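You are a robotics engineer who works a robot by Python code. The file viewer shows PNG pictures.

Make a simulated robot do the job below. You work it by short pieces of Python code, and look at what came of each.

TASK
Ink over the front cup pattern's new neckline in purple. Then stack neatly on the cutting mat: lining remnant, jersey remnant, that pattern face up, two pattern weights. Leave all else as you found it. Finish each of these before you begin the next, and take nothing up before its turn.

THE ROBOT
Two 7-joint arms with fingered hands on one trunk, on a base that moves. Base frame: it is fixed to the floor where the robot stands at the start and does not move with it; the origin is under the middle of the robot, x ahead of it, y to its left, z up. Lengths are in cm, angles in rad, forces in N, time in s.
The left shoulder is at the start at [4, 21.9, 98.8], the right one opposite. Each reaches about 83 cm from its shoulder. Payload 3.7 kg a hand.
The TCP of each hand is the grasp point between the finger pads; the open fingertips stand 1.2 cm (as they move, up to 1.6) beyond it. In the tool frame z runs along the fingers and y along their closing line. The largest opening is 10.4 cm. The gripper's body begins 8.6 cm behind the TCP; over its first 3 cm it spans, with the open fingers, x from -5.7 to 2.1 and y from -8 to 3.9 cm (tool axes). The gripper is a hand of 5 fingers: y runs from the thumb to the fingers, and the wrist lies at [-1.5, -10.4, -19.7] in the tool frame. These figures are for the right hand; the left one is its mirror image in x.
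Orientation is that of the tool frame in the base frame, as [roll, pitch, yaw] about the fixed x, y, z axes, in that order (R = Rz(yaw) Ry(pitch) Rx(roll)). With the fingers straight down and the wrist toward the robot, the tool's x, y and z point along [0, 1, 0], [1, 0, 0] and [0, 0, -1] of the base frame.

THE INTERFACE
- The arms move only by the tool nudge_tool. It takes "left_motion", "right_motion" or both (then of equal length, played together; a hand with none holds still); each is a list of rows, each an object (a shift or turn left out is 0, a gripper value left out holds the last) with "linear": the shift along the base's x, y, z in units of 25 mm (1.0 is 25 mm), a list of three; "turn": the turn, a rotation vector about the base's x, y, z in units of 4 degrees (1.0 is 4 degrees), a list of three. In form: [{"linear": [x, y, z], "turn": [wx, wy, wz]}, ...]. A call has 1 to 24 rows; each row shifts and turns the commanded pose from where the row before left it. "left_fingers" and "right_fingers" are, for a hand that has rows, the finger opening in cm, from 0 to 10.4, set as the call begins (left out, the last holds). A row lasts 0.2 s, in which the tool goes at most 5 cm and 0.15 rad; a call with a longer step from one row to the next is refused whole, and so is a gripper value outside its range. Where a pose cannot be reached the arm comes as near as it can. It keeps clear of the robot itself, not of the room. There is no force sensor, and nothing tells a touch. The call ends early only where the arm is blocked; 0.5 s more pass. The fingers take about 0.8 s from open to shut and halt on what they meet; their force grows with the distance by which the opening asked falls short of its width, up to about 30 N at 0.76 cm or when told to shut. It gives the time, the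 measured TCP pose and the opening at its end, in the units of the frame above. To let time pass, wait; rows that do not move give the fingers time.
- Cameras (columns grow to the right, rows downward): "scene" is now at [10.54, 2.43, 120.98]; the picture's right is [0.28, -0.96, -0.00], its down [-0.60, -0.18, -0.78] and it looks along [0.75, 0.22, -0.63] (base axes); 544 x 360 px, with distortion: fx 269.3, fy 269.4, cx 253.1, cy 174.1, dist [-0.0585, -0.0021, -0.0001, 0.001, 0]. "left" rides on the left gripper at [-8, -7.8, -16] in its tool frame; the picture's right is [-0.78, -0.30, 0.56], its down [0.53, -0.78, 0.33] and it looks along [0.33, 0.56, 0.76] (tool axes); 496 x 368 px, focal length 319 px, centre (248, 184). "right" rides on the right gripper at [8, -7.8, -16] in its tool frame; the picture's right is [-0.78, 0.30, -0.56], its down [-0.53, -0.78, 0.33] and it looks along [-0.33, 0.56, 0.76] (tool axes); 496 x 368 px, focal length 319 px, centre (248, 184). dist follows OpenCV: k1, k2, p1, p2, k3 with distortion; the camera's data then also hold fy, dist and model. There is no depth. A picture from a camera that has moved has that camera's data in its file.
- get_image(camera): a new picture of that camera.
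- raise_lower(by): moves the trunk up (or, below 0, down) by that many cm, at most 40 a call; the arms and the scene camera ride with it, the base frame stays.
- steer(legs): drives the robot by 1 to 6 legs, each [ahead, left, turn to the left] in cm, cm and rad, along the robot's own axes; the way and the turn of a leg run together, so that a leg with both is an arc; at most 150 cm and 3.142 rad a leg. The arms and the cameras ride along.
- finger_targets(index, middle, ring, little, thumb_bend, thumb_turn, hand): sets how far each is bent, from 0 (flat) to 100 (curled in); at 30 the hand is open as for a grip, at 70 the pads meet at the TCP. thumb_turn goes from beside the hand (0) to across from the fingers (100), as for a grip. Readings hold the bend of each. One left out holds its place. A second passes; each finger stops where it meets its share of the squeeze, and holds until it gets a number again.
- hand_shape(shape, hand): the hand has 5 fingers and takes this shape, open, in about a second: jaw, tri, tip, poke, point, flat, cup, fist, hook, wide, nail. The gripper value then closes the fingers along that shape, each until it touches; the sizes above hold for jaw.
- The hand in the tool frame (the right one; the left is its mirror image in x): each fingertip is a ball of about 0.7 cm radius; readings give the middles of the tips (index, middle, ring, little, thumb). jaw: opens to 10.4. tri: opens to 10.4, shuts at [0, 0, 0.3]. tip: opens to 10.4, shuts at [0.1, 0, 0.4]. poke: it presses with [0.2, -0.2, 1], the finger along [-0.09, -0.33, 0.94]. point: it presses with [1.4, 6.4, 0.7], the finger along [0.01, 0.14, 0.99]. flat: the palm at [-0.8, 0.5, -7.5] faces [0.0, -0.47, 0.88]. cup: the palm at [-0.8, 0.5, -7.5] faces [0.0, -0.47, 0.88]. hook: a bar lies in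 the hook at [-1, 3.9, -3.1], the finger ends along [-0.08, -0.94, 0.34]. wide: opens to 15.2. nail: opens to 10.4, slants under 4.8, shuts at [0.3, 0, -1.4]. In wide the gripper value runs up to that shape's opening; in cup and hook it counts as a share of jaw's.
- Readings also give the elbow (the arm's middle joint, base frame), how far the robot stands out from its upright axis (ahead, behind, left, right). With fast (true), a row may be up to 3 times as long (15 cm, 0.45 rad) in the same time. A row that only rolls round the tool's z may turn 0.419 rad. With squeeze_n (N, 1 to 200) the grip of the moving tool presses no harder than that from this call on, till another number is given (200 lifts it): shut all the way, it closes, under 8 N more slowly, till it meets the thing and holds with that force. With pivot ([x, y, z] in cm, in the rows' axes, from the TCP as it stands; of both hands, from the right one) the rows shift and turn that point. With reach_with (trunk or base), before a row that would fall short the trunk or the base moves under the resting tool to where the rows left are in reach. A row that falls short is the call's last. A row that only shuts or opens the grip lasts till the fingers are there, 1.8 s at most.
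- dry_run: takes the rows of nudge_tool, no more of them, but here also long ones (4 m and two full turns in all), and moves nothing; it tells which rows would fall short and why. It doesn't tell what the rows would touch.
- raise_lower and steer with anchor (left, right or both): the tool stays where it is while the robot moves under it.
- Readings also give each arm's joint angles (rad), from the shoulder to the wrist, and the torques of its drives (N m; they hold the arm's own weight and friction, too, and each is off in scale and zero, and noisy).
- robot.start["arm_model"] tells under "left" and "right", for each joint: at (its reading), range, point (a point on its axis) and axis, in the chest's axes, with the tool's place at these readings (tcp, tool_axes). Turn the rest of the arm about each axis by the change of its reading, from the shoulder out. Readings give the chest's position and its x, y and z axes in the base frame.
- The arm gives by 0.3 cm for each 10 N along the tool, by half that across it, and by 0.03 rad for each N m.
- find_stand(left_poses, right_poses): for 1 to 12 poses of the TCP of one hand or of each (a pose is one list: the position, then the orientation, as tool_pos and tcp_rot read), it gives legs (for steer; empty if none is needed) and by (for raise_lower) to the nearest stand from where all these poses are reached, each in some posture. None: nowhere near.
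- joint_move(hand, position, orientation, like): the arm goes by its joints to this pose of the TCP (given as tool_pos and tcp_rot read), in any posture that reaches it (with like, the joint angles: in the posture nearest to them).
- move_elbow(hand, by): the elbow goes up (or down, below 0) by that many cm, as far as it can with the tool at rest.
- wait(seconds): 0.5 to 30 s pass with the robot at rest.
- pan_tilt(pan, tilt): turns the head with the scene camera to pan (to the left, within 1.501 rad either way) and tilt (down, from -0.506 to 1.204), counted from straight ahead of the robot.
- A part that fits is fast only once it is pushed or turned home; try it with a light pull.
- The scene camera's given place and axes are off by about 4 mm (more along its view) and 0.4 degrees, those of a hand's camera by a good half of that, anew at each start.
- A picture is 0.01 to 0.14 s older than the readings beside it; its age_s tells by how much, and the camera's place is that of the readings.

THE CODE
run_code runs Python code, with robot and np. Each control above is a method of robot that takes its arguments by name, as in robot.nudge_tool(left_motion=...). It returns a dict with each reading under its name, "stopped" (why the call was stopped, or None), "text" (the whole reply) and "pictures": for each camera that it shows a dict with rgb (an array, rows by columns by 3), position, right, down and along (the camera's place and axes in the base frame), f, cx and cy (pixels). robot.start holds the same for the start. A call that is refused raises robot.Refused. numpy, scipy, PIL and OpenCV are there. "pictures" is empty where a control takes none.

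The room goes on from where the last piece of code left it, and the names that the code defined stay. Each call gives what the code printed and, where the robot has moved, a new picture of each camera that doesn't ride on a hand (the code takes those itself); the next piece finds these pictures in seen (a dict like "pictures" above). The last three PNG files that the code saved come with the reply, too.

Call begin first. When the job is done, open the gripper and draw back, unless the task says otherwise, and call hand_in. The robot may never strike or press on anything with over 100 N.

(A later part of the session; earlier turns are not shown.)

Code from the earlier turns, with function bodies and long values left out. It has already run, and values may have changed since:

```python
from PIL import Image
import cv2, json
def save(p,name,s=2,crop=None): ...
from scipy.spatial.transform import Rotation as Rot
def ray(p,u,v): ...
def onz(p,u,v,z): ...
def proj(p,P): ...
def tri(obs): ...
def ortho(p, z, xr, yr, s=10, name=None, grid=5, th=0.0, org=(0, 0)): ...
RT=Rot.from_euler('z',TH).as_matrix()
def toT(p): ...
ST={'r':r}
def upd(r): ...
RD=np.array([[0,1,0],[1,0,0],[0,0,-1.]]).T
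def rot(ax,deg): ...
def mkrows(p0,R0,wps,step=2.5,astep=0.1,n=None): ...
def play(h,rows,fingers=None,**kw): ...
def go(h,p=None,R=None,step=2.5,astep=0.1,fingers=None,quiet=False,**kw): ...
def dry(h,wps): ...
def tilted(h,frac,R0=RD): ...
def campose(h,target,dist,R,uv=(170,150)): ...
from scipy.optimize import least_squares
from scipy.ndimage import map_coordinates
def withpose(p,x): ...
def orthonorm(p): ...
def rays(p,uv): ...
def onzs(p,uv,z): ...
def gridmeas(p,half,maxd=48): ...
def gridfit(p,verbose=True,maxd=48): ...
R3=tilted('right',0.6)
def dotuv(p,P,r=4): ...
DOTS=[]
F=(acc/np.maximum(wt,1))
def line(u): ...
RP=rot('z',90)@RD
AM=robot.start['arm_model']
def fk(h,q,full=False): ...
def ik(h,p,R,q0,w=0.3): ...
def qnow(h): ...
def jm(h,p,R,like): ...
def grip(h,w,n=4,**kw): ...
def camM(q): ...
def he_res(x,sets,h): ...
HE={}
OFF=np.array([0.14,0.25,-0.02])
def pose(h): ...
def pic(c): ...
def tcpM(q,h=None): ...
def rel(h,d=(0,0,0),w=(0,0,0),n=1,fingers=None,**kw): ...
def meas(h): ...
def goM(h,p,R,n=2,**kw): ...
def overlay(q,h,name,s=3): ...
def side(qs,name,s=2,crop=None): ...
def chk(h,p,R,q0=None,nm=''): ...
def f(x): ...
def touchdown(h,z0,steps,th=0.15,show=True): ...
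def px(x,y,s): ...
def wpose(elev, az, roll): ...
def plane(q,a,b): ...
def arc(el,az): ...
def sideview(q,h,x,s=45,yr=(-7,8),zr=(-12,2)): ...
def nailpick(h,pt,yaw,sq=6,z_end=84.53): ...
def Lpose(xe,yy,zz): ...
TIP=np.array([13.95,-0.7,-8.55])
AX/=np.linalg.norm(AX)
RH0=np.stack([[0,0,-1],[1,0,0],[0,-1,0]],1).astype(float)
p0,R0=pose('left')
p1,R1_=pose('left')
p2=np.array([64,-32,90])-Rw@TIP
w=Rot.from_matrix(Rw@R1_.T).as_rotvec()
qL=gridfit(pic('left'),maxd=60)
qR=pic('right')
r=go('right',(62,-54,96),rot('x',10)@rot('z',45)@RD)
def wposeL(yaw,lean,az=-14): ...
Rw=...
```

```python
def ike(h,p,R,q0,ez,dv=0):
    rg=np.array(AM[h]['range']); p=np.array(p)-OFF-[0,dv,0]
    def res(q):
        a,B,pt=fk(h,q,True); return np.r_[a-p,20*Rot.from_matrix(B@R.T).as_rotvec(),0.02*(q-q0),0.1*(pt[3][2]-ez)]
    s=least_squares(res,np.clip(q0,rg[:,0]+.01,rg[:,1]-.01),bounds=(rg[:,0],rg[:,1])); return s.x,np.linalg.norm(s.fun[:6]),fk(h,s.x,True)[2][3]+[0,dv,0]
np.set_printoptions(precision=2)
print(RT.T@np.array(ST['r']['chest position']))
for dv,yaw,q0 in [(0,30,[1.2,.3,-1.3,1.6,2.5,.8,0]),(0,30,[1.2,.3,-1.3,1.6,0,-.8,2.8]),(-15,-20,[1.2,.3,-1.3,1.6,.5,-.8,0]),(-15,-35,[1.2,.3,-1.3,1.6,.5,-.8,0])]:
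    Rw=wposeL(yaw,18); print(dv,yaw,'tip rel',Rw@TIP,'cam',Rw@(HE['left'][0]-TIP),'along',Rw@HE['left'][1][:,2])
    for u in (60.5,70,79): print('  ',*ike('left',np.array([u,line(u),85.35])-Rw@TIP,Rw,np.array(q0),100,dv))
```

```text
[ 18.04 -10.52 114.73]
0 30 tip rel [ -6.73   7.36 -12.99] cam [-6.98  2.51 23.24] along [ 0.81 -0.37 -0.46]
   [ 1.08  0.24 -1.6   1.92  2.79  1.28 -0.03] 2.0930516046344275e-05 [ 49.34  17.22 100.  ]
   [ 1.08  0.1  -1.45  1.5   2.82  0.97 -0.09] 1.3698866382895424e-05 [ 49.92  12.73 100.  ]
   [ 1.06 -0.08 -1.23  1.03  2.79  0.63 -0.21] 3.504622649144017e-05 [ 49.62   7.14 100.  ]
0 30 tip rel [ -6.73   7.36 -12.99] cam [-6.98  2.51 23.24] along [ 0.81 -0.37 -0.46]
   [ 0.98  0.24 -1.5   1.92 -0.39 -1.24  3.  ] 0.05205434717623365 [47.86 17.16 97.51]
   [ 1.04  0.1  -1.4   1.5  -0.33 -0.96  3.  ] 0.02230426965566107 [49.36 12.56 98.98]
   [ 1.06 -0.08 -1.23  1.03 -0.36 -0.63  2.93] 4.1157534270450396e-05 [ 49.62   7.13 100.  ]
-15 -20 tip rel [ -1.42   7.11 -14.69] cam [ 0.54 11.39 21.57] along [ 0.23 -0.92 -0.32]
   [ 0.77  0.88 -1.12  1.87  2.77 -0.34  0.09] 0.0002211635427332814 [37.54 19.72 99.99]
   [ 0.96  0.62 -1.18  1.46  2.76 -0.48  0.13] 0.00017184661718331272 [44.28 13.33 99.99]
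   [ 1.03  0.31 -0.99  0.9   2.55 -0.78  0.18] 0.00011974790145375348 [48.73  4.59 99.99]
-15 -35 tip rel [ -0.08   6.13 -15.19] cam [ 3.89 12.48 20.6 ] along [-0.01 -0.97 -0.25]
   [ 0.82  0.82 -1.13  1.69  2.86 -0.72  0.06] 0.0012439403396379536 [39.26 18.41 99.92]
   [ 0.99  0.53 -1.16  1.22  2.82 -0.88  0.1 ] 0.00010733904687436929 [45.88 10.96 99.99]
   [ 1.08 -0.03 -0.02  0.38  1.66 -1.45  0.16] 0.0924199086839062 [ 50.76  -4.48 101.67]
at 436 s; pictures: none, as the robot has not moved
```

```python
rg=np.array(AM['left']['range'])
for q0 in ([1.2,.3,-1.3,1.6,2.5,.8,0],[1.2,.3,-1.3,1.6,0,-.8,2.5]):
  for yaw in (15,30,45):
    for lean,az in ((15,-14),(28,-14),(28,-35),(15,166)):
      Rw=wposeL(yaw,lean,az); o=[]
      for u in (60.5,79):
        q,e,el=ike('left',np.array([u,line(u),85.35])-Rw@TIP,Rw,np.array(q0),99); o.append((q[3:].round(2).tolist(),round(e,2)))
      print(yaw,lean,az,o)
```

```text
15 15 -14 [([1.96, 2.7, 0.92, 0.0], np.float64(0.0)), ([1.09, 2.81, 0.31, -0.23], np.float64(0.0))]
15 28 -14 [([1.86, 2.86, 0.9, 0.27], np.float64(1.78)), ([0.86, 2.86, 0.27, 0.75], np.float64(0.64))]
15 28 -35 [([1.84, 2.86, 0.93, 0.01], np.float64(2.5)), ([0.84, 2.86, 0.27, 0.87], np.float64(0.73))]
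15 15 166 [([1.94, 1.9, 1.2, 0.34], np.float64(0.0)), ([1.18, 1.66, 0.79, 0.85], np.float64(0.0))]
30 15 -14 [([1.93, 2.7, 1.28, -0.04], np.float64(0.0)), ([1.07, 2.67, 0.63, -0.16], np.float64(0.0))]
30 28 -14 [([1.85, 2.86, 1.16, -0.57], np.float64(0.44)), ([0.87, 2.86, 0.55, -1.14], np.float64(0.26))]
30 28 -35 [([1.82, 2.86, 1.2, -0.64], np.float64(0.3)), ([0.85, 2.86, 0.56, -1.17], np.float64(0.02))]
30 15 166 [([1.89, 2.04, 1.56, 0.23], np.float64(0.0)), ([1.15, 1.95, 1.04, 0.6], np.float64(0.0))]
45 15 -14 [([1.84, 2.7, 1.58, -0.08], np.float64(0.0)), ([0.94, 2.53, 0.87, -0.17], np.float64(0.0))]
45 28 -14 [([1.76, 2.86, 1.48, -0.33], np.float64(0.06)), ([0.72, 2.57, 0.74, -0.64], np.float64(0.02))]
45 28 -35 [([1.73, 2.86, 1.51, -0.38], np.float64(0.02)), ([0.68, 2.56, 0.74, -0.63], np.float64(0.04))]
45 15 166 [([1.8, 2.15, 1.86, 0.17], np.float64(0.0)), ([1.02, 2.11, 1.27, 0.48], np.float64(0.0))]
15 15 -14 [([1.96, -0.42, -0.87, 3.0], np.float64(0.06)), ([1.09, -0.33, -0.31, 2.91], np.float64(0.0))]
15 28 -14 [([1.88, -0.06, -0.9, 2.94], np.float64(0.0)), ([0.89, 0.42, -0.42, 1.96], np.float64(0.0))]
15 28 -35 [([1.87, -0.02, -0.95, 2.75], np.float64(0.0)), ([0.88, 0.39, -0.47, 1.78], np.float64(0.0))]
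15 15 166 [([1.94, -1.59, 0.57, 2.73], np.float64(0.04)), ([1.17, -1.1, 0.47, 2.37], np.float64(0.07))]
30 15 -14 [([1.93, -0.47, -1.23, 3.0], np.float64(0.05)), ([1.07, -0.47, -0.63, 2.98], np.float64(0.0))]
30 28 -14 [([1.85, -0.13, -1.23, 2.94], np.float64(0.0)), ([0.87, -0.13, -0.6, 2.36], np.float64(0.0))]
30 28 -35 [([1.83, -0.15, -1.26, 2.8], np.float64(0.0)), ([0.85, -0.19, -0.6, 2.22], np.float64(0.0))]
30 15 166 [([1.95, -1.49, -0.69, 3.0], np.float64(1.23)), ([1.36, -1.57, -0.16, 3.0], np.float64(3.23))]
45 15 -14 [([1.84, -0.49, -1.55, 3.0], np.float64(0.03)), ([0.94, -0.61, -0.87, 2.97], np.float64(0.0))]
45 28 -14 [([1.76, -0.19, -1.51, 2.93], np.float64(0.0)), ([0.72, -0.57, -0.74, 2.5], np.float64(0.02))]
45 28 -35 [([1.73, -0.25, -1.52, 2.8], np.float64(0.0)), ([0.68, -0.58, -0.74, 2.51], np.float64(0.04))]
45 15 166 [([1.84, -1.45, -1.22, 3.0], np.float64(1.05)), ([1.3, -1.56, -0.57, 3.0], np.float64(3.74))]
at 436 s; pictures: none, as the robot has not moved
```

```python
np.set_printoptions(precision=3)
Rw=wposeL(30,6,-30)
p0,R0=pose('left')
go('left',p0+[0,12,1],R0)
r=upd(robot.move_elbow(hand='left',by=-12)); print(r['left_joint angles'],RT.T@np.array(r['left_elbow']))
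r=go('left',np.array([60.5,-16.3,88.5])-Rw@TIP,Rw,step=1.2,astep=0.08); print(r['left_joint angles'],RT.T@np.array(r['left_elbow']))
RRs=rot('z',-10)@rot('y',3)@rot('x',22)@RP
ft=np.array(ST['r']['right_fingertips']); print(ft@RRs.T)
holdR=np.array([72.5,-25.1,86.05])-RRs@ft[1]; chk('right',holdR,RRs)
r=go('right',holdR+[0,-5,8],RRs); r=go('right',holdR+[0,0,2],RRs); print(r['right_joint angles'],RT.T@np.array(r['right_elbow']))
qL=gridfit(pic('left'),maxd=60); qR=gridfit(pic('right')); side([qL,qR],'a.png')
```

```text
left at [ 67.441 -29.017 103.96 ] err [ 0.047 -0.023 -0.33 ] ang 0.08 w 0.03
[1.571, 0.291, -1.861, 1.728, 2.852, 0.422, 0.536] [ 52.478  19.049 113.89 ]
left at [ 64.434 -23.288 102.93 ] err [0.196 0.073 0.134] ang 0.18 w 0.03
[1.306, 0.211, -1.847, 2.005, 2.663, 1.471, 0.162] [ 51.935  16.529 106.04 ]
[[ 0.45   5.339  1.849]
 [ 2.079  5.165  1.701]
 [ 3.743  4.767  2.002]
 [ 5.607  3.443  3.387]
 [-4.004  3.744  5.977]]
 right [ 0.85  0.77 -0.83  1.21  2.04 -1.23 -1.31] 0.01 elbow [ 40.7 -53.3 100. ]
right at [ 70.47  -35.306  92.55 ] err [ 0.049 -0.04   0.201] ang 0.2 w 4.77
right at [ 70.498 -30.211  86.34 ] err [ 0.077  0.054 -0.009] ang 0.16 w 4.77
[0.859, 0.784, -0.794, 1.25, 2.025, -1.25, -1.258] [ 40.759 -53.76  100.42 ]
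n 204 inl 204 med 0.0049 dp [-0.02  -0.233  0.035] dr deg [-0.013 -0.062  0.109]
n 223 inl 223 med 0.0036 dp [ 0.05  -0.041 -0.07 ] dr deg [0.115 0.03  0.053]
at 445 s; pictures: scene, a.png
```

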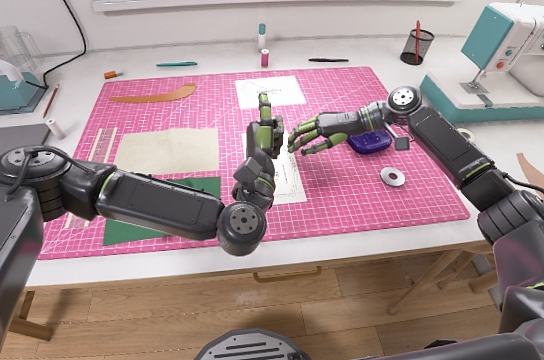

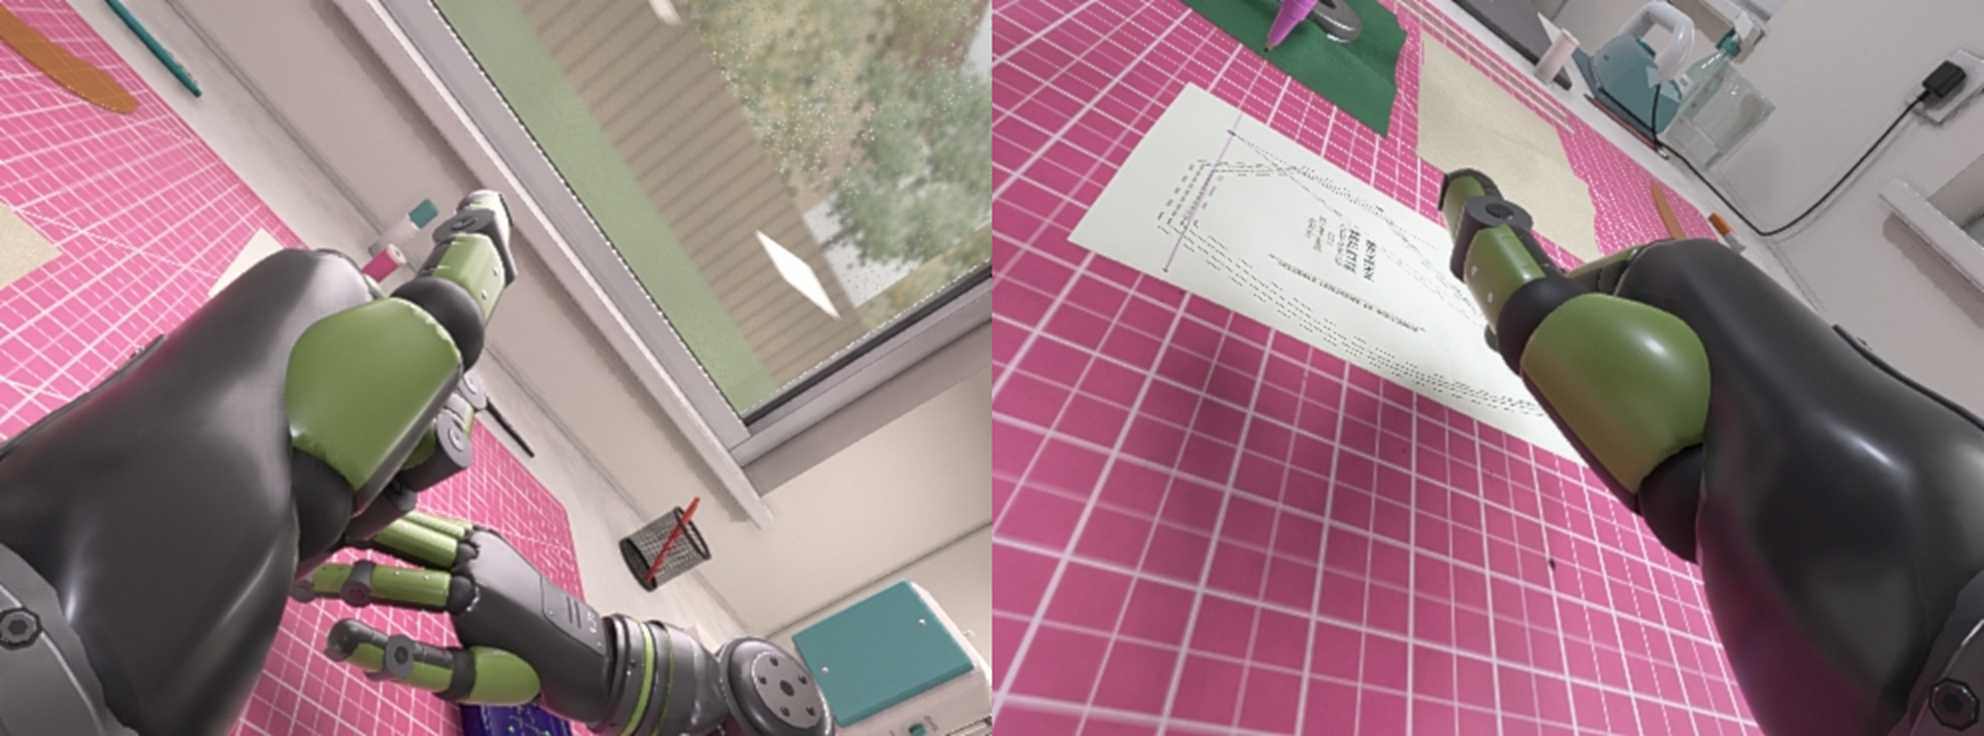

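```python
def crop(q,P,r=22,s=10,mark=True):
    uv=proj(q,P); M=np.array([[1/s,0,uv[0]-r],[0,1/s,uv[1]-r]])
    im=cv2.warpAffine(q['rgb'],M,(2*r*s,2*r*s),flags=cv2.INTER_CUBIC|cv2.WARP_INVERSE_MAP)
    if mark:
        c=r*s
        for a,b in [((c-40,c),(c-20,c)),((c+20,c),(c+40,c)),((c,c-40),(c,c-20)),((c,c+20),(c,c+40))]: cv2.line(im,a,b,(0,200,255),1)
    return im,uv-r
def measL():
    q=gridfit(pic('left'),False,maxd=60); return (q,)+tcpM(q)
qL,PL,RL=measL(); T0=PL+RL@TIP; print(T0)
VW=[]
for Rr,dist,uv in [(rot('x',5)@rot('z',80)@RD,25,(130,130)),(rot('z',120)@RD,26,(130,130)),(rot('x',25)@rot('z',45)@RD,22,(150,120))]:
    p=campose('right',T0,dist,Rr,uv); lo=(np.array(ST['r']['right_fingertips'])@Rr.T+p)[:,2].min(); p[2]+=max(0,88.5-lo); print(p,p+Rr@HE['right'][0]); chk('right',p,Rr); VW.append((p,Rr))
```

```text
[ 60.713 -16.435  88.656]
[ 68.625 -24.027  93.223] [ 59.67  -31.721 108.516]
 right [ 1.1   0.74 -0.93  1.55  1.7  -1.31 -0.73] 0.01 elbow [ 44.5 -52.3 104.5]
[ 71.68  -17.281  94.712] [ 68.89  -27.887 110.617]
 right [ 1.36  0.29 -1.08  0.93  1.8  -1.72 -1.42] 0.01 elbow [ 52.6 -39.4 109.2]
[ 62.936 -25.864  87.61 ] [ 51.969 -32.632 102.003]
 right [ 0.59  1.06 -0.78  1.93  1.61 -0.7  -0.21] 0.02 elbow [ 32.6 -59.2 101.6]
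at 445 s; pictures: none, as the robot has not moved
```

```python
OBS=[]
def tipobs():
    upd(robot.wait(seconds=0.5))
    qL,PL,RL=measL(); qR=gridfit(pic('right'),False); OBS.append((qR,PL,RL)); return crop(qR,PL+RL@TIP,r=20,s=9)[0]
ims=[]
go('right',holdR+[0,0,5],RRs,quiet=True)
for yaw,lean,az,tp in [(30,6,-30,(62,-19.5,87.3)),(55,6,-30,(62,-19.5,87.3)),(8,6,166,(62,-19.5,87.3))]:
    Rr=wposeL(yaw,lean,az); r=go('left',np.array(tp)-Rr@TIP,Rr,step=1.0,astep=0.08); ims.append(tipobs())
go('left',np.array((62,-19.5,87.3))-Rw@TIP,Rw,step=1.0,astep=0.08)
for p,Rr in [((62,-33,91),rot('x',20)@rot('z',60)@RD),((75,-29,91),rot('z',20)@rot('x',15)@RP),((69,-30,96),rot('x',5)@RP)]:
    go('right',p,Rr); ims.append(tipobs())
Image.fromarray(np.vstack([np.hstack(ims[:3]),np.hstack(ims[3:])])).save('a.png')
```

```text
left at [ 65.677 -26.57  101.67 ] err [-0.061 -0.01   0.074] ang 0.27 w 0.03
left at [ 68.007 -24.918 101.45 ] err [-0.142  0.048 -0.01 ] ang 0.56 w 0.03
left at [ 60.423 -25.817 102.34 ] err [0.08  0.044 0.04 ] ang 0.34 w 0.03
left at [ 65.751 -26.707 101.68 ] err [ 0.013 -0.147  0.084] ang 0.19 w 0.03
right at [ 61.839 -33.033  90.93 ] err [-0.161 -0.033 -0.07 ] ang 0.29 w 4.77
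right at [ 75.154 -28.595  90.87 ] err [ 0.154  0.405 -0.13 ] ang 0.38 w 4.77
right at [ 69.051 -30.197  95.91 ] err [ 0.051 -0.197 -0.09 ] ang 0.08 w 4.77
at 462 s; pictures: scene, a.png
```

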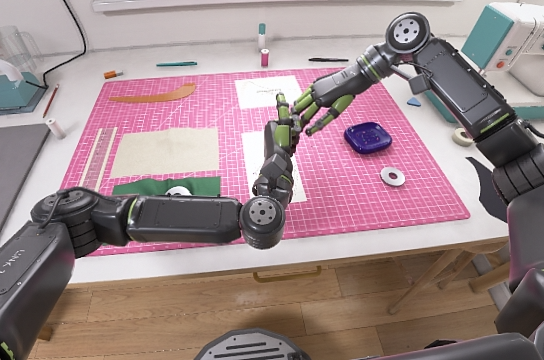

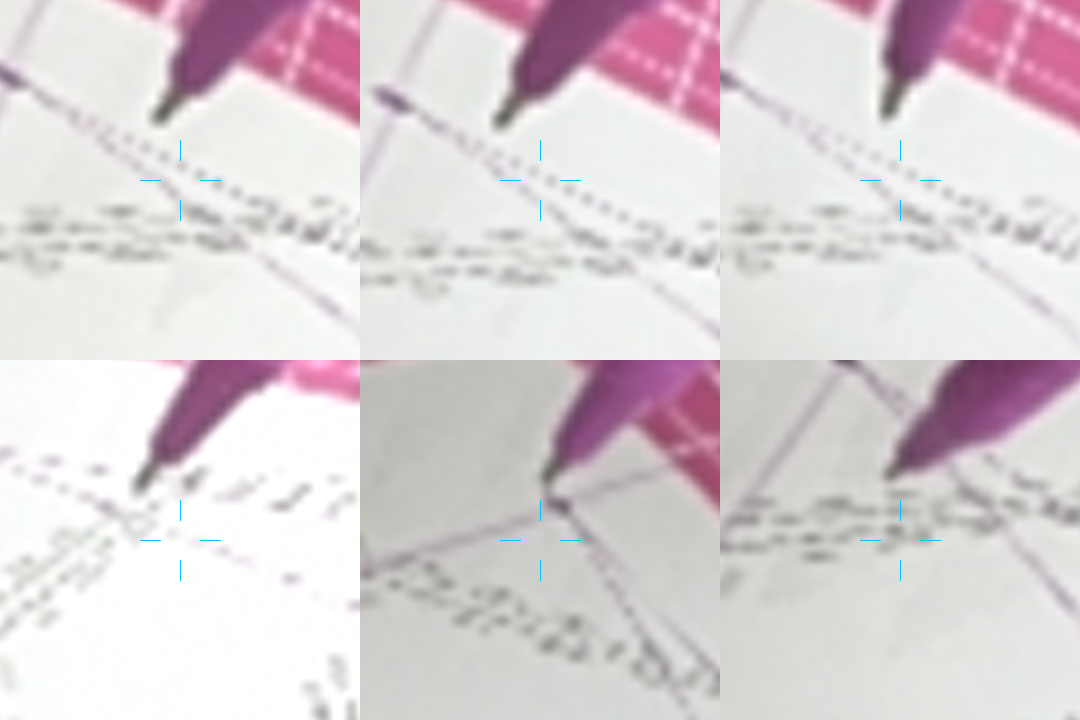

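```python
picks=[(156,124),(136,127),(164,121),(136,132),(185,127),(166,119)]
UV=[proj(q,PL+RL@TIP)+(np.array(k)-180)/9 for (q,PL,RL),k in zip(OBS,picks)]
s=least_squares(lambda t:np.concatenate([proj(q,PL+RL@t)-uv for (q,PL,RL),uv in zip(OBS,UV)]),TIP)
print(s.x,s.fun.reshape(-1,2),np.sqrt(np.diag(np.linalg.inv(s.jac.T@s.jac)))*0.3)
TIP=s.x
go('right',holdR+[0,-1,4],RRs)
```

```text
[13.706 -0.866 -9.032] [[-0.525 -0.753]
 [-0.358 -0.476]
 [ 0.215  0.517]
 [ 0.769  0.253]
 [-0.249 -0.05 ]
 [ 0.204  0.637]] [0.019 0.014 0.022]
right at [ 70.652 -31.373  88.37 ] err [ 0.231 -0.108  0.021] ang 0.07 w 4.77
at 464 s; pictures: scene
```

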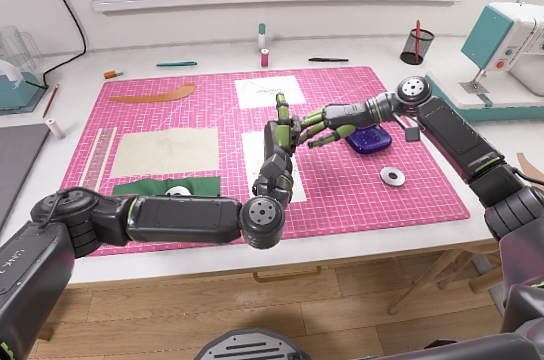

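```python
def seg(a,b,r,n=4): return [(*(np.array(a)+(np.array(b)-np.array(a))*t),r) for t in np.linspace(0,1,n)]
def hand_model(kind,h):
    S=[]
    for x,dz in ((0.7,0),(-1,0),(-2.7,-.3),(-4.5,-.6)):
        if kind=='fist': S+=seg((x,2.7,-8.2),(x,1.7,-3.8+dz),1.1)+seg((x,1.7,-3.8+dz),(x,-.8,-5),0.9)
        else: S+=seg((x,2.7,-8.2),(x,5.2,-4),1.1)+seg((x,5.2,-4),(x,5.7,.3+2*dz),0.9)
        S+=seg((x*.8-.3,2,-8.6),(x*.4-.9,-4,-13),1.8)
    S+=seg((2,-3,-11),(4,.3,-7.2),1.5)+seg((4,.3,-7.2),(4.6,5.3,-4.2),1.1)+seg((-1.5,-4,-13),(-1.5,-10.4,-19.7),3.8)+[(7.9,-8,-16.5,2.8)]
    S=np.array(S)
    if h=='left': S[:,0]*=-1
    return S
def clear(pL,RL,pR,RR,kL='fist',kR='open'):
    A=hand_model(kL,'left');B=hand_model(kR,'right'); a=pL+A[:,:3]@RL.T; b=pR+B[:,:3]@RR.T
    return (np.linalg.norm(a[:,None]-b[None],axis=2)-A[:,3:]-B[:,3]).min()
print([(u,round(clear(np.array([u,line(u),85.3])-Rw@TIP,Rw,holdR,RRs),1)) for u in range(60,81,2)])
go('left',np.array((60.53,-16.31,86.8))-Rw@TIP,Rw,step=1.0)
goM('right',holdR+[0,0,0.6],RRs,step=0.8)
q,P,R=touchdown('right',holdR[2]+0.6,(0.3,0.2,0.15,0.1,0.1),th=0.15); print(holdR,ST['r']['right_fingertips'])
save(q,'a.png',2)
```

```text
[(60, np.float64(6.8)), (62, np.float64(5.9)), (64, np.float64(4.9)), (66, np.float64(4.1)), (68, np.float64(4.1)), (70, np.float64(3.9)), (72, np.float64(3.8)), (74, np.float64(3.8)), (76, np.float64(3.9)), (78, np.float64(4.8)), (80, np.float64(6.3))]
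left at [ 64.649 -23.79  100.85 ] err [-0.02  -0.083 -0.033] ang 0.42 w 0.03
M [ 70.344 -30.264  84.985] err [-0.077  0.001  0.036] rot [-0.025 -0.036  0.099]
84.65 [ 70.356 -30.248  84.745] [11.42, 6.48, 5.5, 2.9, 1.45, -0.06, 0.09]
84.45 [ 70.308 -30.31   84.509] [12.17, 7.47, 5.38, 3.46, 1.34, -0.15, 0.13]
84.3 [ 70.305 -30.262  84.451] [11.39, 6.51, 5.36, 2.8, 1.43, -0.07, 0.08]
[ 70.421 -30.265  84.349] [[0.58, 5.63, 0.31], [-1.06, 5.71, 0.41], [-2.75, 5.76, 0.01], [-4.74, 5.41, -1.74], [4.9, 4.92, -4.19]]
at 469 s; pictures: scene, a.png
```

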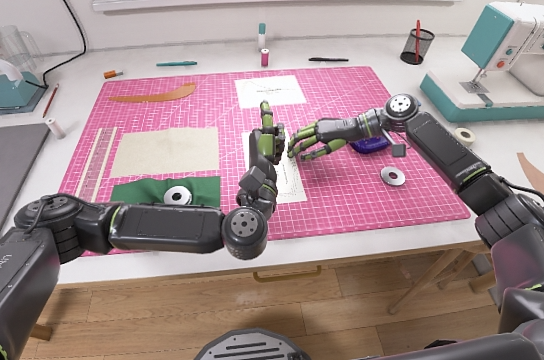

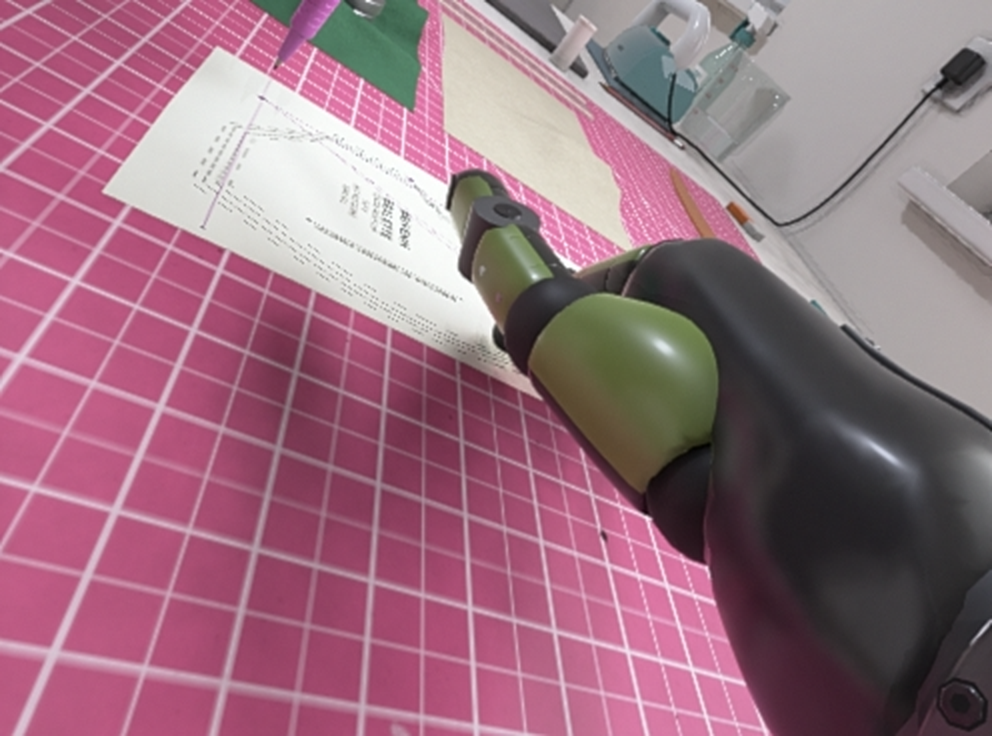

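```python
rel('right',(0,0,-0.12))
qR=gridfit(pic('right'))
for D in DOTS[1:]:
    uv=dotuv(qR,D,3); print(D,onz(qR,*uv,85.335),np.array(uv)-proj(qR,D))
def tipnow():
    q,P,R=measL(); return P+R@TIP
def fixR():
    q=pic('right'); q2=dict(qR); q2['rgb']=q['rgb']; return q2
ZP=85.335
CMD=tipnow(); print(CMD)
def tipto(p,n=2):
    global CMD
    rel('left',np.array(p)-CMD,n=n); CMD=np.array(p,float); return tipnow()
ims=[]
for z in (86.2,85.8,85.6):
    t=tipto((60.53,-16.31,z)); print(CMD,t); CMD[:]+=0.5*(t-CMD); ims.append(crop(gridfit(pic('right'),False),t,r=18,s=10)[0])
Image.fromarray(np.hstack(ims)).save('a.png')
```

```text
n 201 inl 201 med 0.0038 dp [-0.073 -0.081 -0.052] dr deg [ 0.     0.038 -0.027]
[ 60.534 -16.312  85.338] [ 60.556 -16.316  85.335] [0.253 0.221]
[ 67.16  -15.596  85.332] [ 67.138 -15.619  85.335] [-0.207 -0.046]
[ 60.524 -16.625  86.688]
[ 60.53 -16.31  86.2 ] [ 60.444 -16.279  86.149]
[ 60.53 -16.31  85.8 ] [ 60.563 -16.292  85.873]
[ 60.53 -16.31  85.6 ] [ 60.465 -16.269  85.6  ]
at 472 s; pictures: scene, a.png
```

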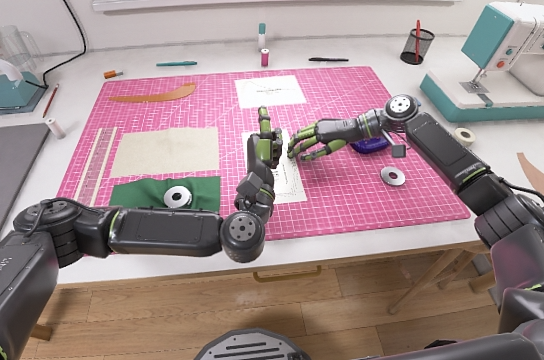

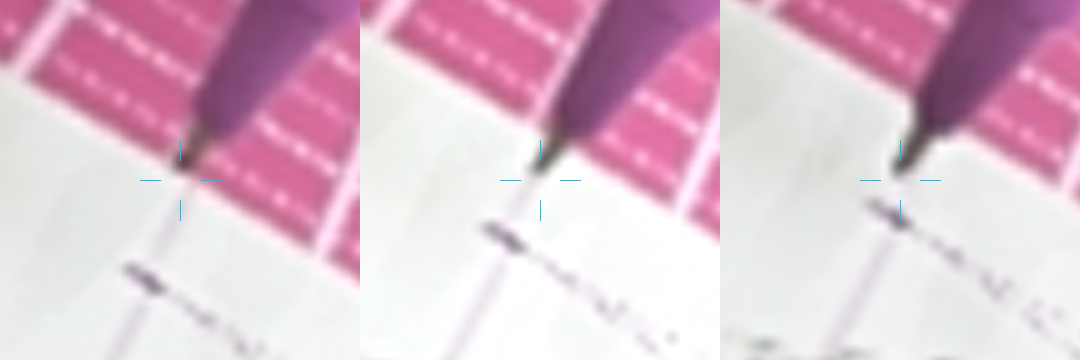

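```python
ims=[]
for z in (85.45,85.35,85.25,85.17):
    t=tipto((60.53,-16.31,z),n=1); print(CMD,t,ST['r']['left_joint torques']); ims.append(crop(gridfit(pic('right'),False),t,r=18,s=10)[0])
Image.fromarray(np.hstack(ims)).save('a.png')
```

```text
[ 60.53 -16.31  85.45] [ 60.514 -16.259  85.409] [12.7, -1.65, 6.2, 3.32, -1.26, -0.04, -0.12]
[ 60.53 -16.31  85.35] [ 60.528 -16.26   85.31 ] [12.61, -1.58, 6.07, 3.34, -0.86, 0.02, -0.13]
[ 60.53 -16.31  85.25] [ 60.553 -16.247  85.276] [11.75, -1.36, 5.31, 2.62, -0.64, -0.09, -0.15]
[ 60.53 -16.31  85.17] [ 60.483 -16.211  85.264] [11.49, -0.68, 4.64, 3.13, -0.51, 0.09, -0.13]
at 474 s; pictures: scene, a.png
```

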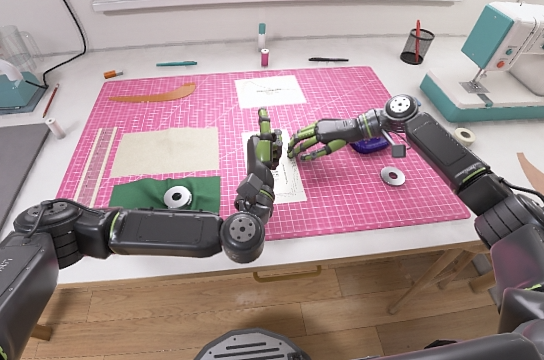

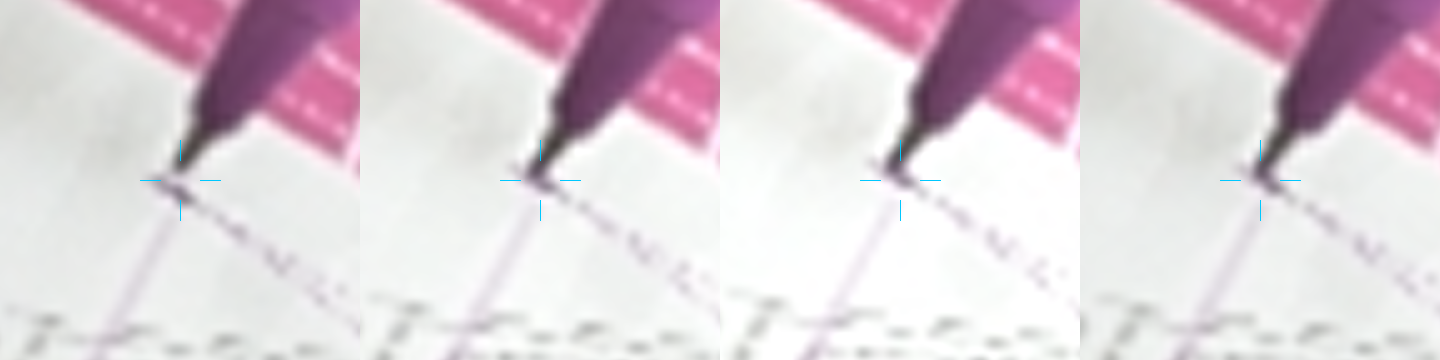

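```python
LOG=[]; BIAS=np.zeros(2); ZC=85.19
def draw(us,n=2,gain=0.4):
    global CMD
    for u in us:
        tgt=np.array([u,line(u),ZC]); t=tipto(tgt,n=n)
        err=t[1]-line(t[0]); LOG.append(t)
        print('u %.2f lat %.2f du %.2f z %.3f'%(u,err,t[0]-u,t[2]),ST['r']['left_joint torques'][:5])
        CMD[1]+=gain*err
        if abs(err)>0.2: print('halt'); break
draw(np.arange(61.0,63.1,0.5))
q=gridfit(pic('right'),False); a=crop(q,LOG[-1],r=35,s=10)[0]; b=ortho(q,ZP,(58,68),(-22,-13),70,grid=1)
Image.fromarray(np.hstack([a,b[:700]])).save('a.png')
```

```text
u 61.00 lat 0.18 du -0.07 z 85.229 [11.81, -1.84, 5.55, 2.54, -0.92]
u 61.50 lat 0.09 du -0.09 z 85.230 [13.21, -2.17, 5.86, 3.16, -1.15]
u 62.00 lat 0.07 du -0.12 z 85.220 [14.02, -1.56, 6.57, 2.35, -0.88]
u 62.50 lat 0.08 du -0.08 z 85.210 [13.05, -2.0, 6.11, 2.87, -1.02]
u 63.00 lat 0.01 du -0.06 z 85.223 [13.88, -2.33, 6.13, 2.38, -1.06]
at 478 s; pictures: scene, a.png
```

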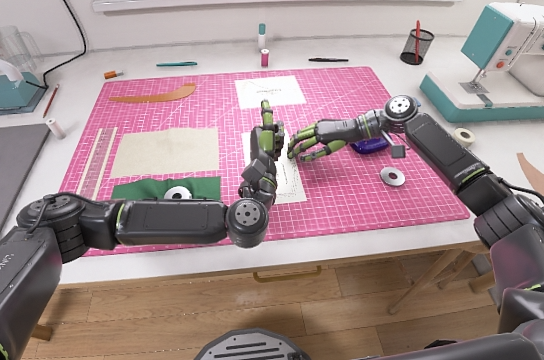

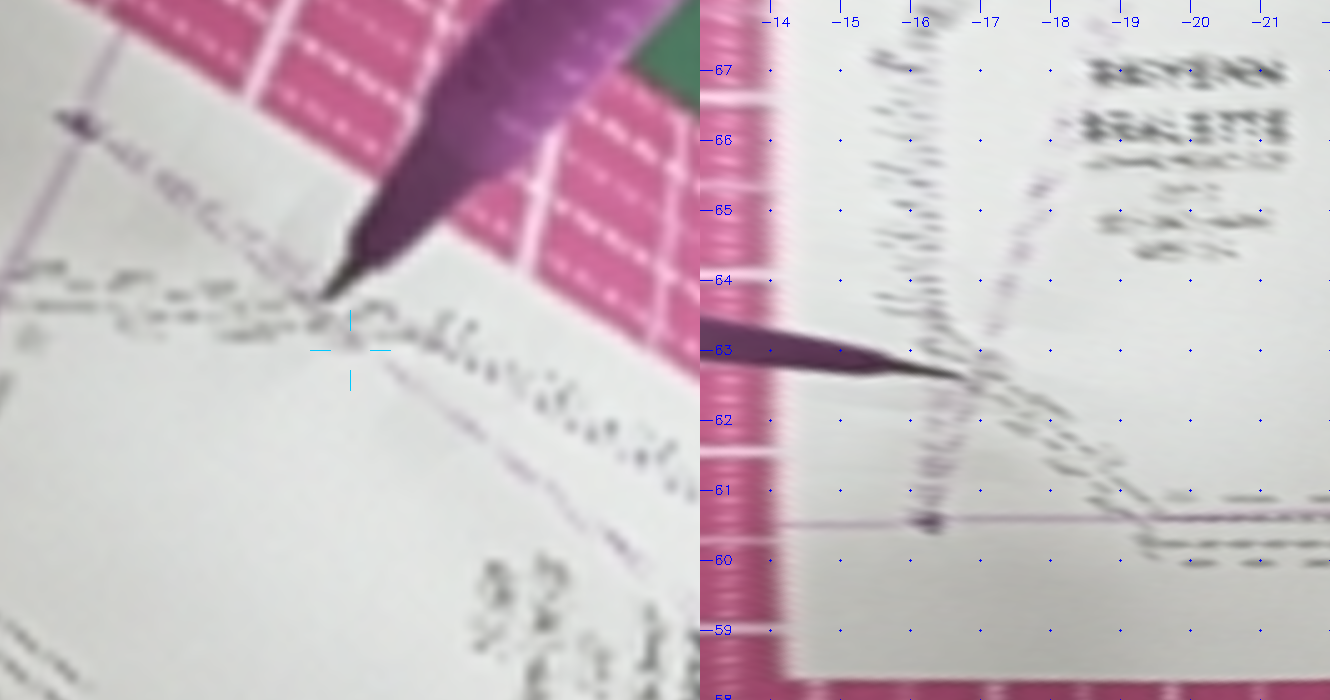

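```python
def inspect(tgt,name='a.png',xr=(58,68),yr=(-22,-13),s=70,Rr=None,d=23.5,uv=(150,130)):
    Rr=R3 if Rr is None else Rr
    p=campose('right',tgt,d,Rr,uv); lo=(np.array(ST['r']['right_fingertips'])@Rr.T+p)[:,2].min(); p[2]+=max(0,87.2-lo)
    go('right',p,Rr); upd(robot.wait(seconds=0.5)); q=gridfit(pic('right')); return q,ortho(q,ZP,xr,yr,s,name,grid=1)
rel('left',(0,0,1.0),n=2)
q=gridfit(pic('right'),False); t=tipnow(); a=crop(q,t,r=20,s=10)[0]; Image.fromarray(a).save('b.png')
rel('right',(0,0,3),n=3)
rel('left',(0,0,3),n=2); rel('left',(2,22,2),n=8)
q,im=inspect((62,-17,85.3),Rr=rot('z',40)@tilted('right',0.6))
```

```text
right at [ 64.265 -26.546  89.66 ] err [-0.078 -0.159 -0.156] ang 0.19 w 4.77
n 295 inl 295 med 0.0028 dp [-0.116  0.016  0.102] dr deg [ 0.049 -0.03   0.055]
at 486 s; pictures: scene, b.png, a.png
```

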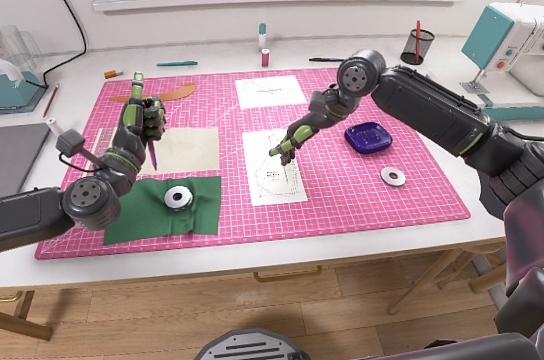

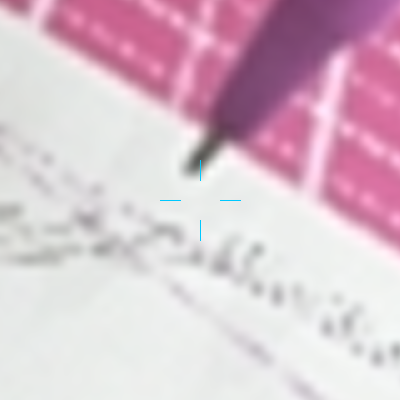

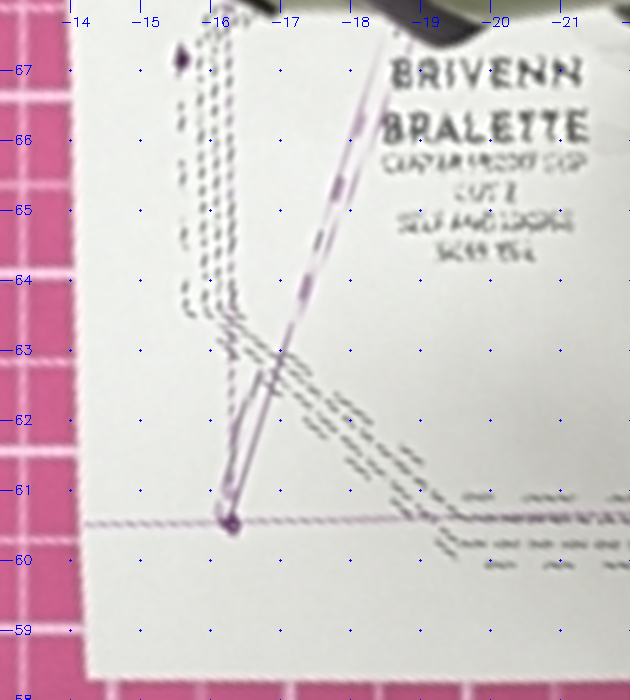

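```python
FG=F[...,1]/np.percentile(F[300:900,100:600,1],70); FG=cv2.GaussianBlur(FG,(0,0),1.0)
PSH=np.zeros(3)  # paper shift du,dv,dtheta
def paper_bg(q,uv):
    P=onzs(q,uv,ZP); return map_coordinates(FG,[(83-P[:,0])*50,(-13-P[:,1])*50],order=1,mode='nearest'),P
PS=np.r_[np.linspace(0.04,0.45,12),np.linspace(0.55,1.7,14)]; PRAD=np.r_[np.linspace(0.04,0.10,12),np.linspace(0.15,0.31,14)]
def findtip(q,t,ax,search=7):
    uv0=proj(q,t); C=proj(q,t-PS[:,None]*ax)-uv0; dep=(t-q['position'])@q['along']; rad=PRAD*318.7/dep
    c=uv0+C[14]; ys,xs=np.mgrid[int(c[1])-17:int(c[1])+18,int(c[0])-17:int(c[0])+18]; uv=np.stack([xs.ravel(),ys.ravel()],1).astype(float)
    I=q['rgb'][...,1].astype(float)[np.clip(ys,0,367),np.clip(xs,0,495)].ravel(); B,P=paper_bg(q,uv)
    W=np.percentile(I[B>0.93],70); e=C[-1]/np.linalg.norm(C[-1]); L=np.linalg.norm(C[-1])
    def res(x):
        d=uv-(uv0+x[:2]); co,si=np.cos(x[2]),np.sin(x[2]); Cr=C@np.array([[co,si],[-si,co]])
        sd=(np.linalg.norm(d[:,None]-Cr[None],axis=2)-rad).min(1); al=1/(1+np.exp(np.clip(sd/0.33,-30,30)))
        w=np.clip((0.8*L-d@e)/3,0,1)
        return w*(I-(x[3]*W*B*(1-al)+al*x[4]*W))/W
    best=min(((np.sum(np.minimum(res([a,b,0,1,.28])**2,.1)),a,b) for a in np.arange(-search,search+1) for b in np.arange(-search,search+1)))
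    s=least_squares(lambda x:np.r_[res(x),2*x[2],2*(x[4]-.28)],[best[1],best[2],0,1,.28],loss='soft_l1',f_scale=0.1)
    return uv0+s.x[:2],s.cost
def markcrop(q,uv,r=16,s=8):
    M=np.array([[1/s,0,uv[0]-r],[0,1/s,uv[1]-r]]); im=cv2.warpAffine(q['rgb'],M,(2*r*s,2*r*s),flags=cv2.INTER_CUBIC|cv2.WARP_INVERSE_MAP)
    cv2.circle(im,(r*s,r*s),2,(0,255,255),-1); return im
ims=[]
for (q,PL,RL),uv in zip(OBS,UV):
    u2,c=findtip(q,PL+RL@TIP,RL@AX); print(u2-uv,round(c,2)); ims.append(markcrop(q,u2))
Image.fromarray(np.hstack(ims)).save('a.png')
rel('right',(0,-6,3),n=4); upd(robot.hand_shape(shape='point',hand='right')); r=upd(robot.wait(seconds=1)); print(r['right_fingertips'])
```

```text
[-15.842  25.221] 0.0
[-12.657  27.607] 0.0
[-13.975  27.863] 0.0
[-0.902  1.539] 0.82
[-16.984  23.292] 0.0
[-0.281  0.2  ] 0.69
[[1.38, 6.32, 0.02], [-1.02, -0.62, -5.79], [-2.46, -1.02, -6.29], [-3.63, -1.03, -6.68], [1.77, 3.09, -2.74]]
at 490 s; pictures: scene, a.png
```

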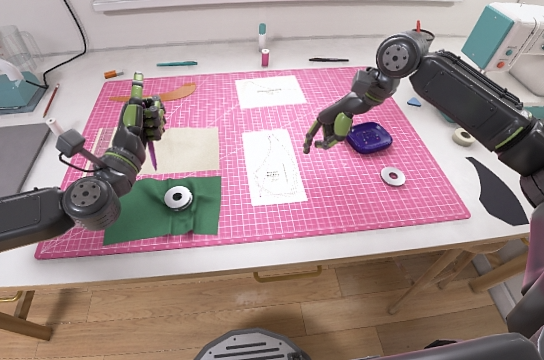

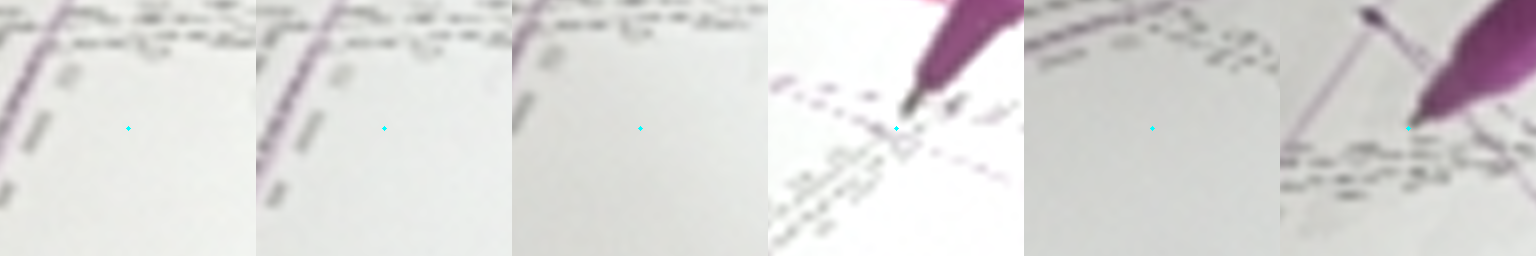

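```python
PS=np.r_[np.linspace(0.05,0.45,10),np.linspace(0.57,1.6,12),np.linspace(1.95,4,10)]; PRAD=np.r_[np.linspace(0.05,0.09,10),np.linspace(0.15,0.31,12),np.linspace(0.40,0.46,10)]
def findtip(q,t,ax,search=6):
    uv0=proj(q,t); C=proj(q,t-PS[:,None]*ax)-uv0; dep=(t-PS[:,None]*ax-q['position'])@q['along']; rad=PRAD*318.7/dep
    c=uv0+C[10]; ys,xs=np.mgrid[int(c[1])-14:int(c[1])+15,int(c[0])-14:int(c[0])+15]; uv=np.stack([xs.ravel(),ys.ravel()],1).astype(float)
    I=q['rgb'][...,1].astype(float)[np.clip(ys,0,367),np.clip(xs,0,495)].ravel(); B,P=paper_bg(q,uv)
    W=np.percentile(I[B>0.93],70); w=(P[:,1]<-14.4)&(P[:,0]>58.5)&(P[:,0]<81)
    def res(x):
        d=uv-(uv0+x[:2]); co,si=np.cos(x[2]),np.sin(x[2]); Cr=C@np.array([[co,si],[-si,co]])
        sd=(np.linalg.norm(d[:,None]-Cr[None],axis=2)-rad).min(1); al=1/(1+np.exp(np.clip(sd/0.33,-30,30)))
        return w*(I-(x[3]*W*B*(1-al)+al*x[4]*W))/W
    best=min(((np.sum(np.minimum(res([a,b,0,1,.28])**2,.2)),a,b) for a in np.arange(-search,search+1) for b in np.arange(-search,search+1)))
    s=least_squares(lambda x:np.r_[res(x),4*x[2],2*(x[4]-.28)],[best[1],best[2],0,1,.28],loss='soft_l1',f_scale=0.2)
    return uv0+s.x[:2],s.cost
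ims=[]
for (q,PL,RL),uv in zip(OBS,UV):
    u2,c=findtip(q,PL+RL@TIP,RL@AX); print(u2-uv,round(c,2)); ims.append(markcrop(q,u2))
Image.fromarray(np.hstack(ims)).save('a.png')
```

```text
[-0.001 -0.111] 0.26
[ 0.125 -0.032] 0.41
[ 0.095 -0.291] 0.22
[ 0.185 -0.409] 0.52
[-0.38  -0.242] 0.34
[-0.174  0.025] 0.86
at 490 s; pictures: a.png
```

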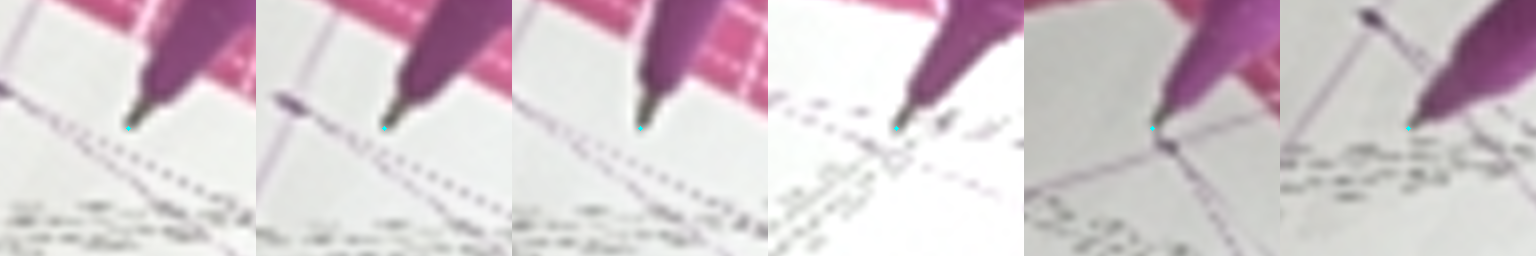

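```python
IDX=np.array([1.38,6.32,0.02])
def holdpose(pt,yaw,roll):
    Rr=rot('z',yaw-90)@rot('x',roll)@RP; return np.array([pt[0],pt[1],ZP+0.7])-Rr@IDX,Rr
def camat(h,p,R):
    M=R@HE[h][1]; return {'position':p+R@HE[h][0],'right':M[:,0],'down':M[:,1],'along':M[:,2],'f':318.7,'cx':248,'cy':184}
Rw=wposeL(33,6,-14)
for pt,yaw,roll,us in [((67,-25.3),80,5,(60.5,64,67,70)),((72,-25.3),75,8,(64,67,70,73,75)),((78,-25.2),70,8,(70,73,76,79)),((78,-25.2),55,8,(70,73,76,79))]:
    p,Rr=holdpose(pt,yaw,roll); c=camat('right',p,Rr); print(pt,yaw,roll); chk('right',p,Rr)
    for u in us:
        t=np.array([u,line(u),ZP]); d=c['position']-t
        print('   ',u,proj(c,t).round(),'elev',round(np.degrees(np.arcsin(d[2]/np.linalg.norm(d)))),'az',round(np.degrees(np.arctan2(d[1],d[0]))),'clear',round(clear(t-Rw@TIP,Rw,p,Rr),1))
```

```text
(67, -25.3) 80 5
 right [ 0.92  0.89 -0.92  1.5   1.78 -1.22 -1.01] 0.01 elbow [ 39.5 -55.7 102.7]
    60.5 [191.  29.] elev 33 az -96 clear 6.2
    64 [227.  64.] elev 34 az -105 clear 5.4
    67 [255.  94.] elev 34 az -113 clear 5.0
    70 [282. 121.] elev 34 az -121 clear 4.5
(72, -25.3) 75 8
 right [ 0.95  0.8  -0.89  1.32  1.77 -1.21 -1.05] 0.01 elbow [ 41.6 -53.6 101.9]
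    64 [157.  28.] elev 33 az -96 clear 5.6
    67 [193.  61.] elev 34 az -104 clear 4.2
    70 [226.  90.] elev 34 az -113 clear 4.3
    73 [256. 116.] elev 34 az -121 clear 3.9
    75 [276. 131.] elev 33 az -127 clear 3.9
(78, -25.2) 70 8
 right [ 1.04  0.66 -0.91  1.06  1.73 -1.21 -1.08] 0.01 elbow [ 45.1 -50.1 102.5]
    70 [143.  51.] elev 38 az -101 clear 3.8
    73 [184.  82.] elev 38 az -110 clear 3.0
    76 [221. 106.] elev 37 az -119 clear 2.9
    79 [253. 116.] elev 34 az -126 clear 3.8
(78, -25.2) 55 8
 right [ 0.98  0.8  -0.98  1.37  1.6  -0.96 -0.65] 0.01 elbow [ 41.8 -53.7 102.5]
    70 [121.  67.] elev 42 az -113 clear 3.3
    73 [169.  91.] elev 41 az -124 clear 2.6
    76 [210. 107.] elev 38 az -133 clear 2.8
    79 [241. 110.] elev 35 az -138 clear 4.1
at 490 s; pictures: none, as the robot has not moved
```

```python
def holddown(pt,yaw,roll):
    p,Rr=holdpose(pt,yaw,roll)
    go('right',p+[0,0,3],Rr,quiet=True); goM('right',p+[0,0,0.6],Rr,step=0.8)
    q,P,R=touchdown('right',p[2]+0.6,(0.35,0.2,0.15,0.1,0.1),th=0.17); return q
go('left',np.array((61,-12,90))-Rw@TIP,Rw)
qR=holddown((69.5,-25.3),68,6)
print(proj(qR,DOTS[1]),ST['r']['left_joint angles'])
go('left',np.array((60.53,-16.31,86.6))-Rw@TIP,Rw,step=1.0)
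CMD=tipnow()
t=tipto((60.53,-16.31,85.8)); CMD+=0.6*(t-CMD)
qR=gridfit(pic('right')); uv,c=findtip(qR,t,Rw@AX); print(t,uv-proj(qR,t),c); save(qR,'a.png',2)
for D in DOTS[1:]:
    uv=dotuv(qR,D,3); print(D,onz(qR,*uv,85.335))
```

```text
left at [ 65.455 -19.063 104.04 ] err [-0.206 -0.219 -0.16 ] ang 0.49 w 0.03
M [ 68.362 -31.625  86.051] err [-0.062  0.022  0.057] rot [ 0.05  -0.094 -0.106]
85.64 [ 68.378 -31.673  85.795] [9.91, 6.06, 6.01, 1.76, 0.66, 0.28, 0.15]
85.44 [ 68.381 -31.63   85.615] [10.17, 6.39, 6.12, 1.8, 0.7, 0.27, 0.09]
[130.038  12.225] [1.079, 0.349, -1.593, 2.094, 2.585, 1.386, -0.061]
left at [ 65.424 -23.082 101.01 ] err [0.234 0.072 0.21 ] ang 0.37 w 0.03
n 228 inl 228 med 0.0046 dp [ 0.056 -0.04  -0.102] dr deg [0.061 0.062 0.103]
[ 60.421 -16.357  85.825] [-1.516 -1.155] 0.9317926752711078
[ 60.534 -16.312  85.338] [ 60.544 -16.305  85.335]
[ 67.16  -15.596  85.332] [ 67.152 -15.608  85.335]
at 499 s; pictures: scene, a.png
```

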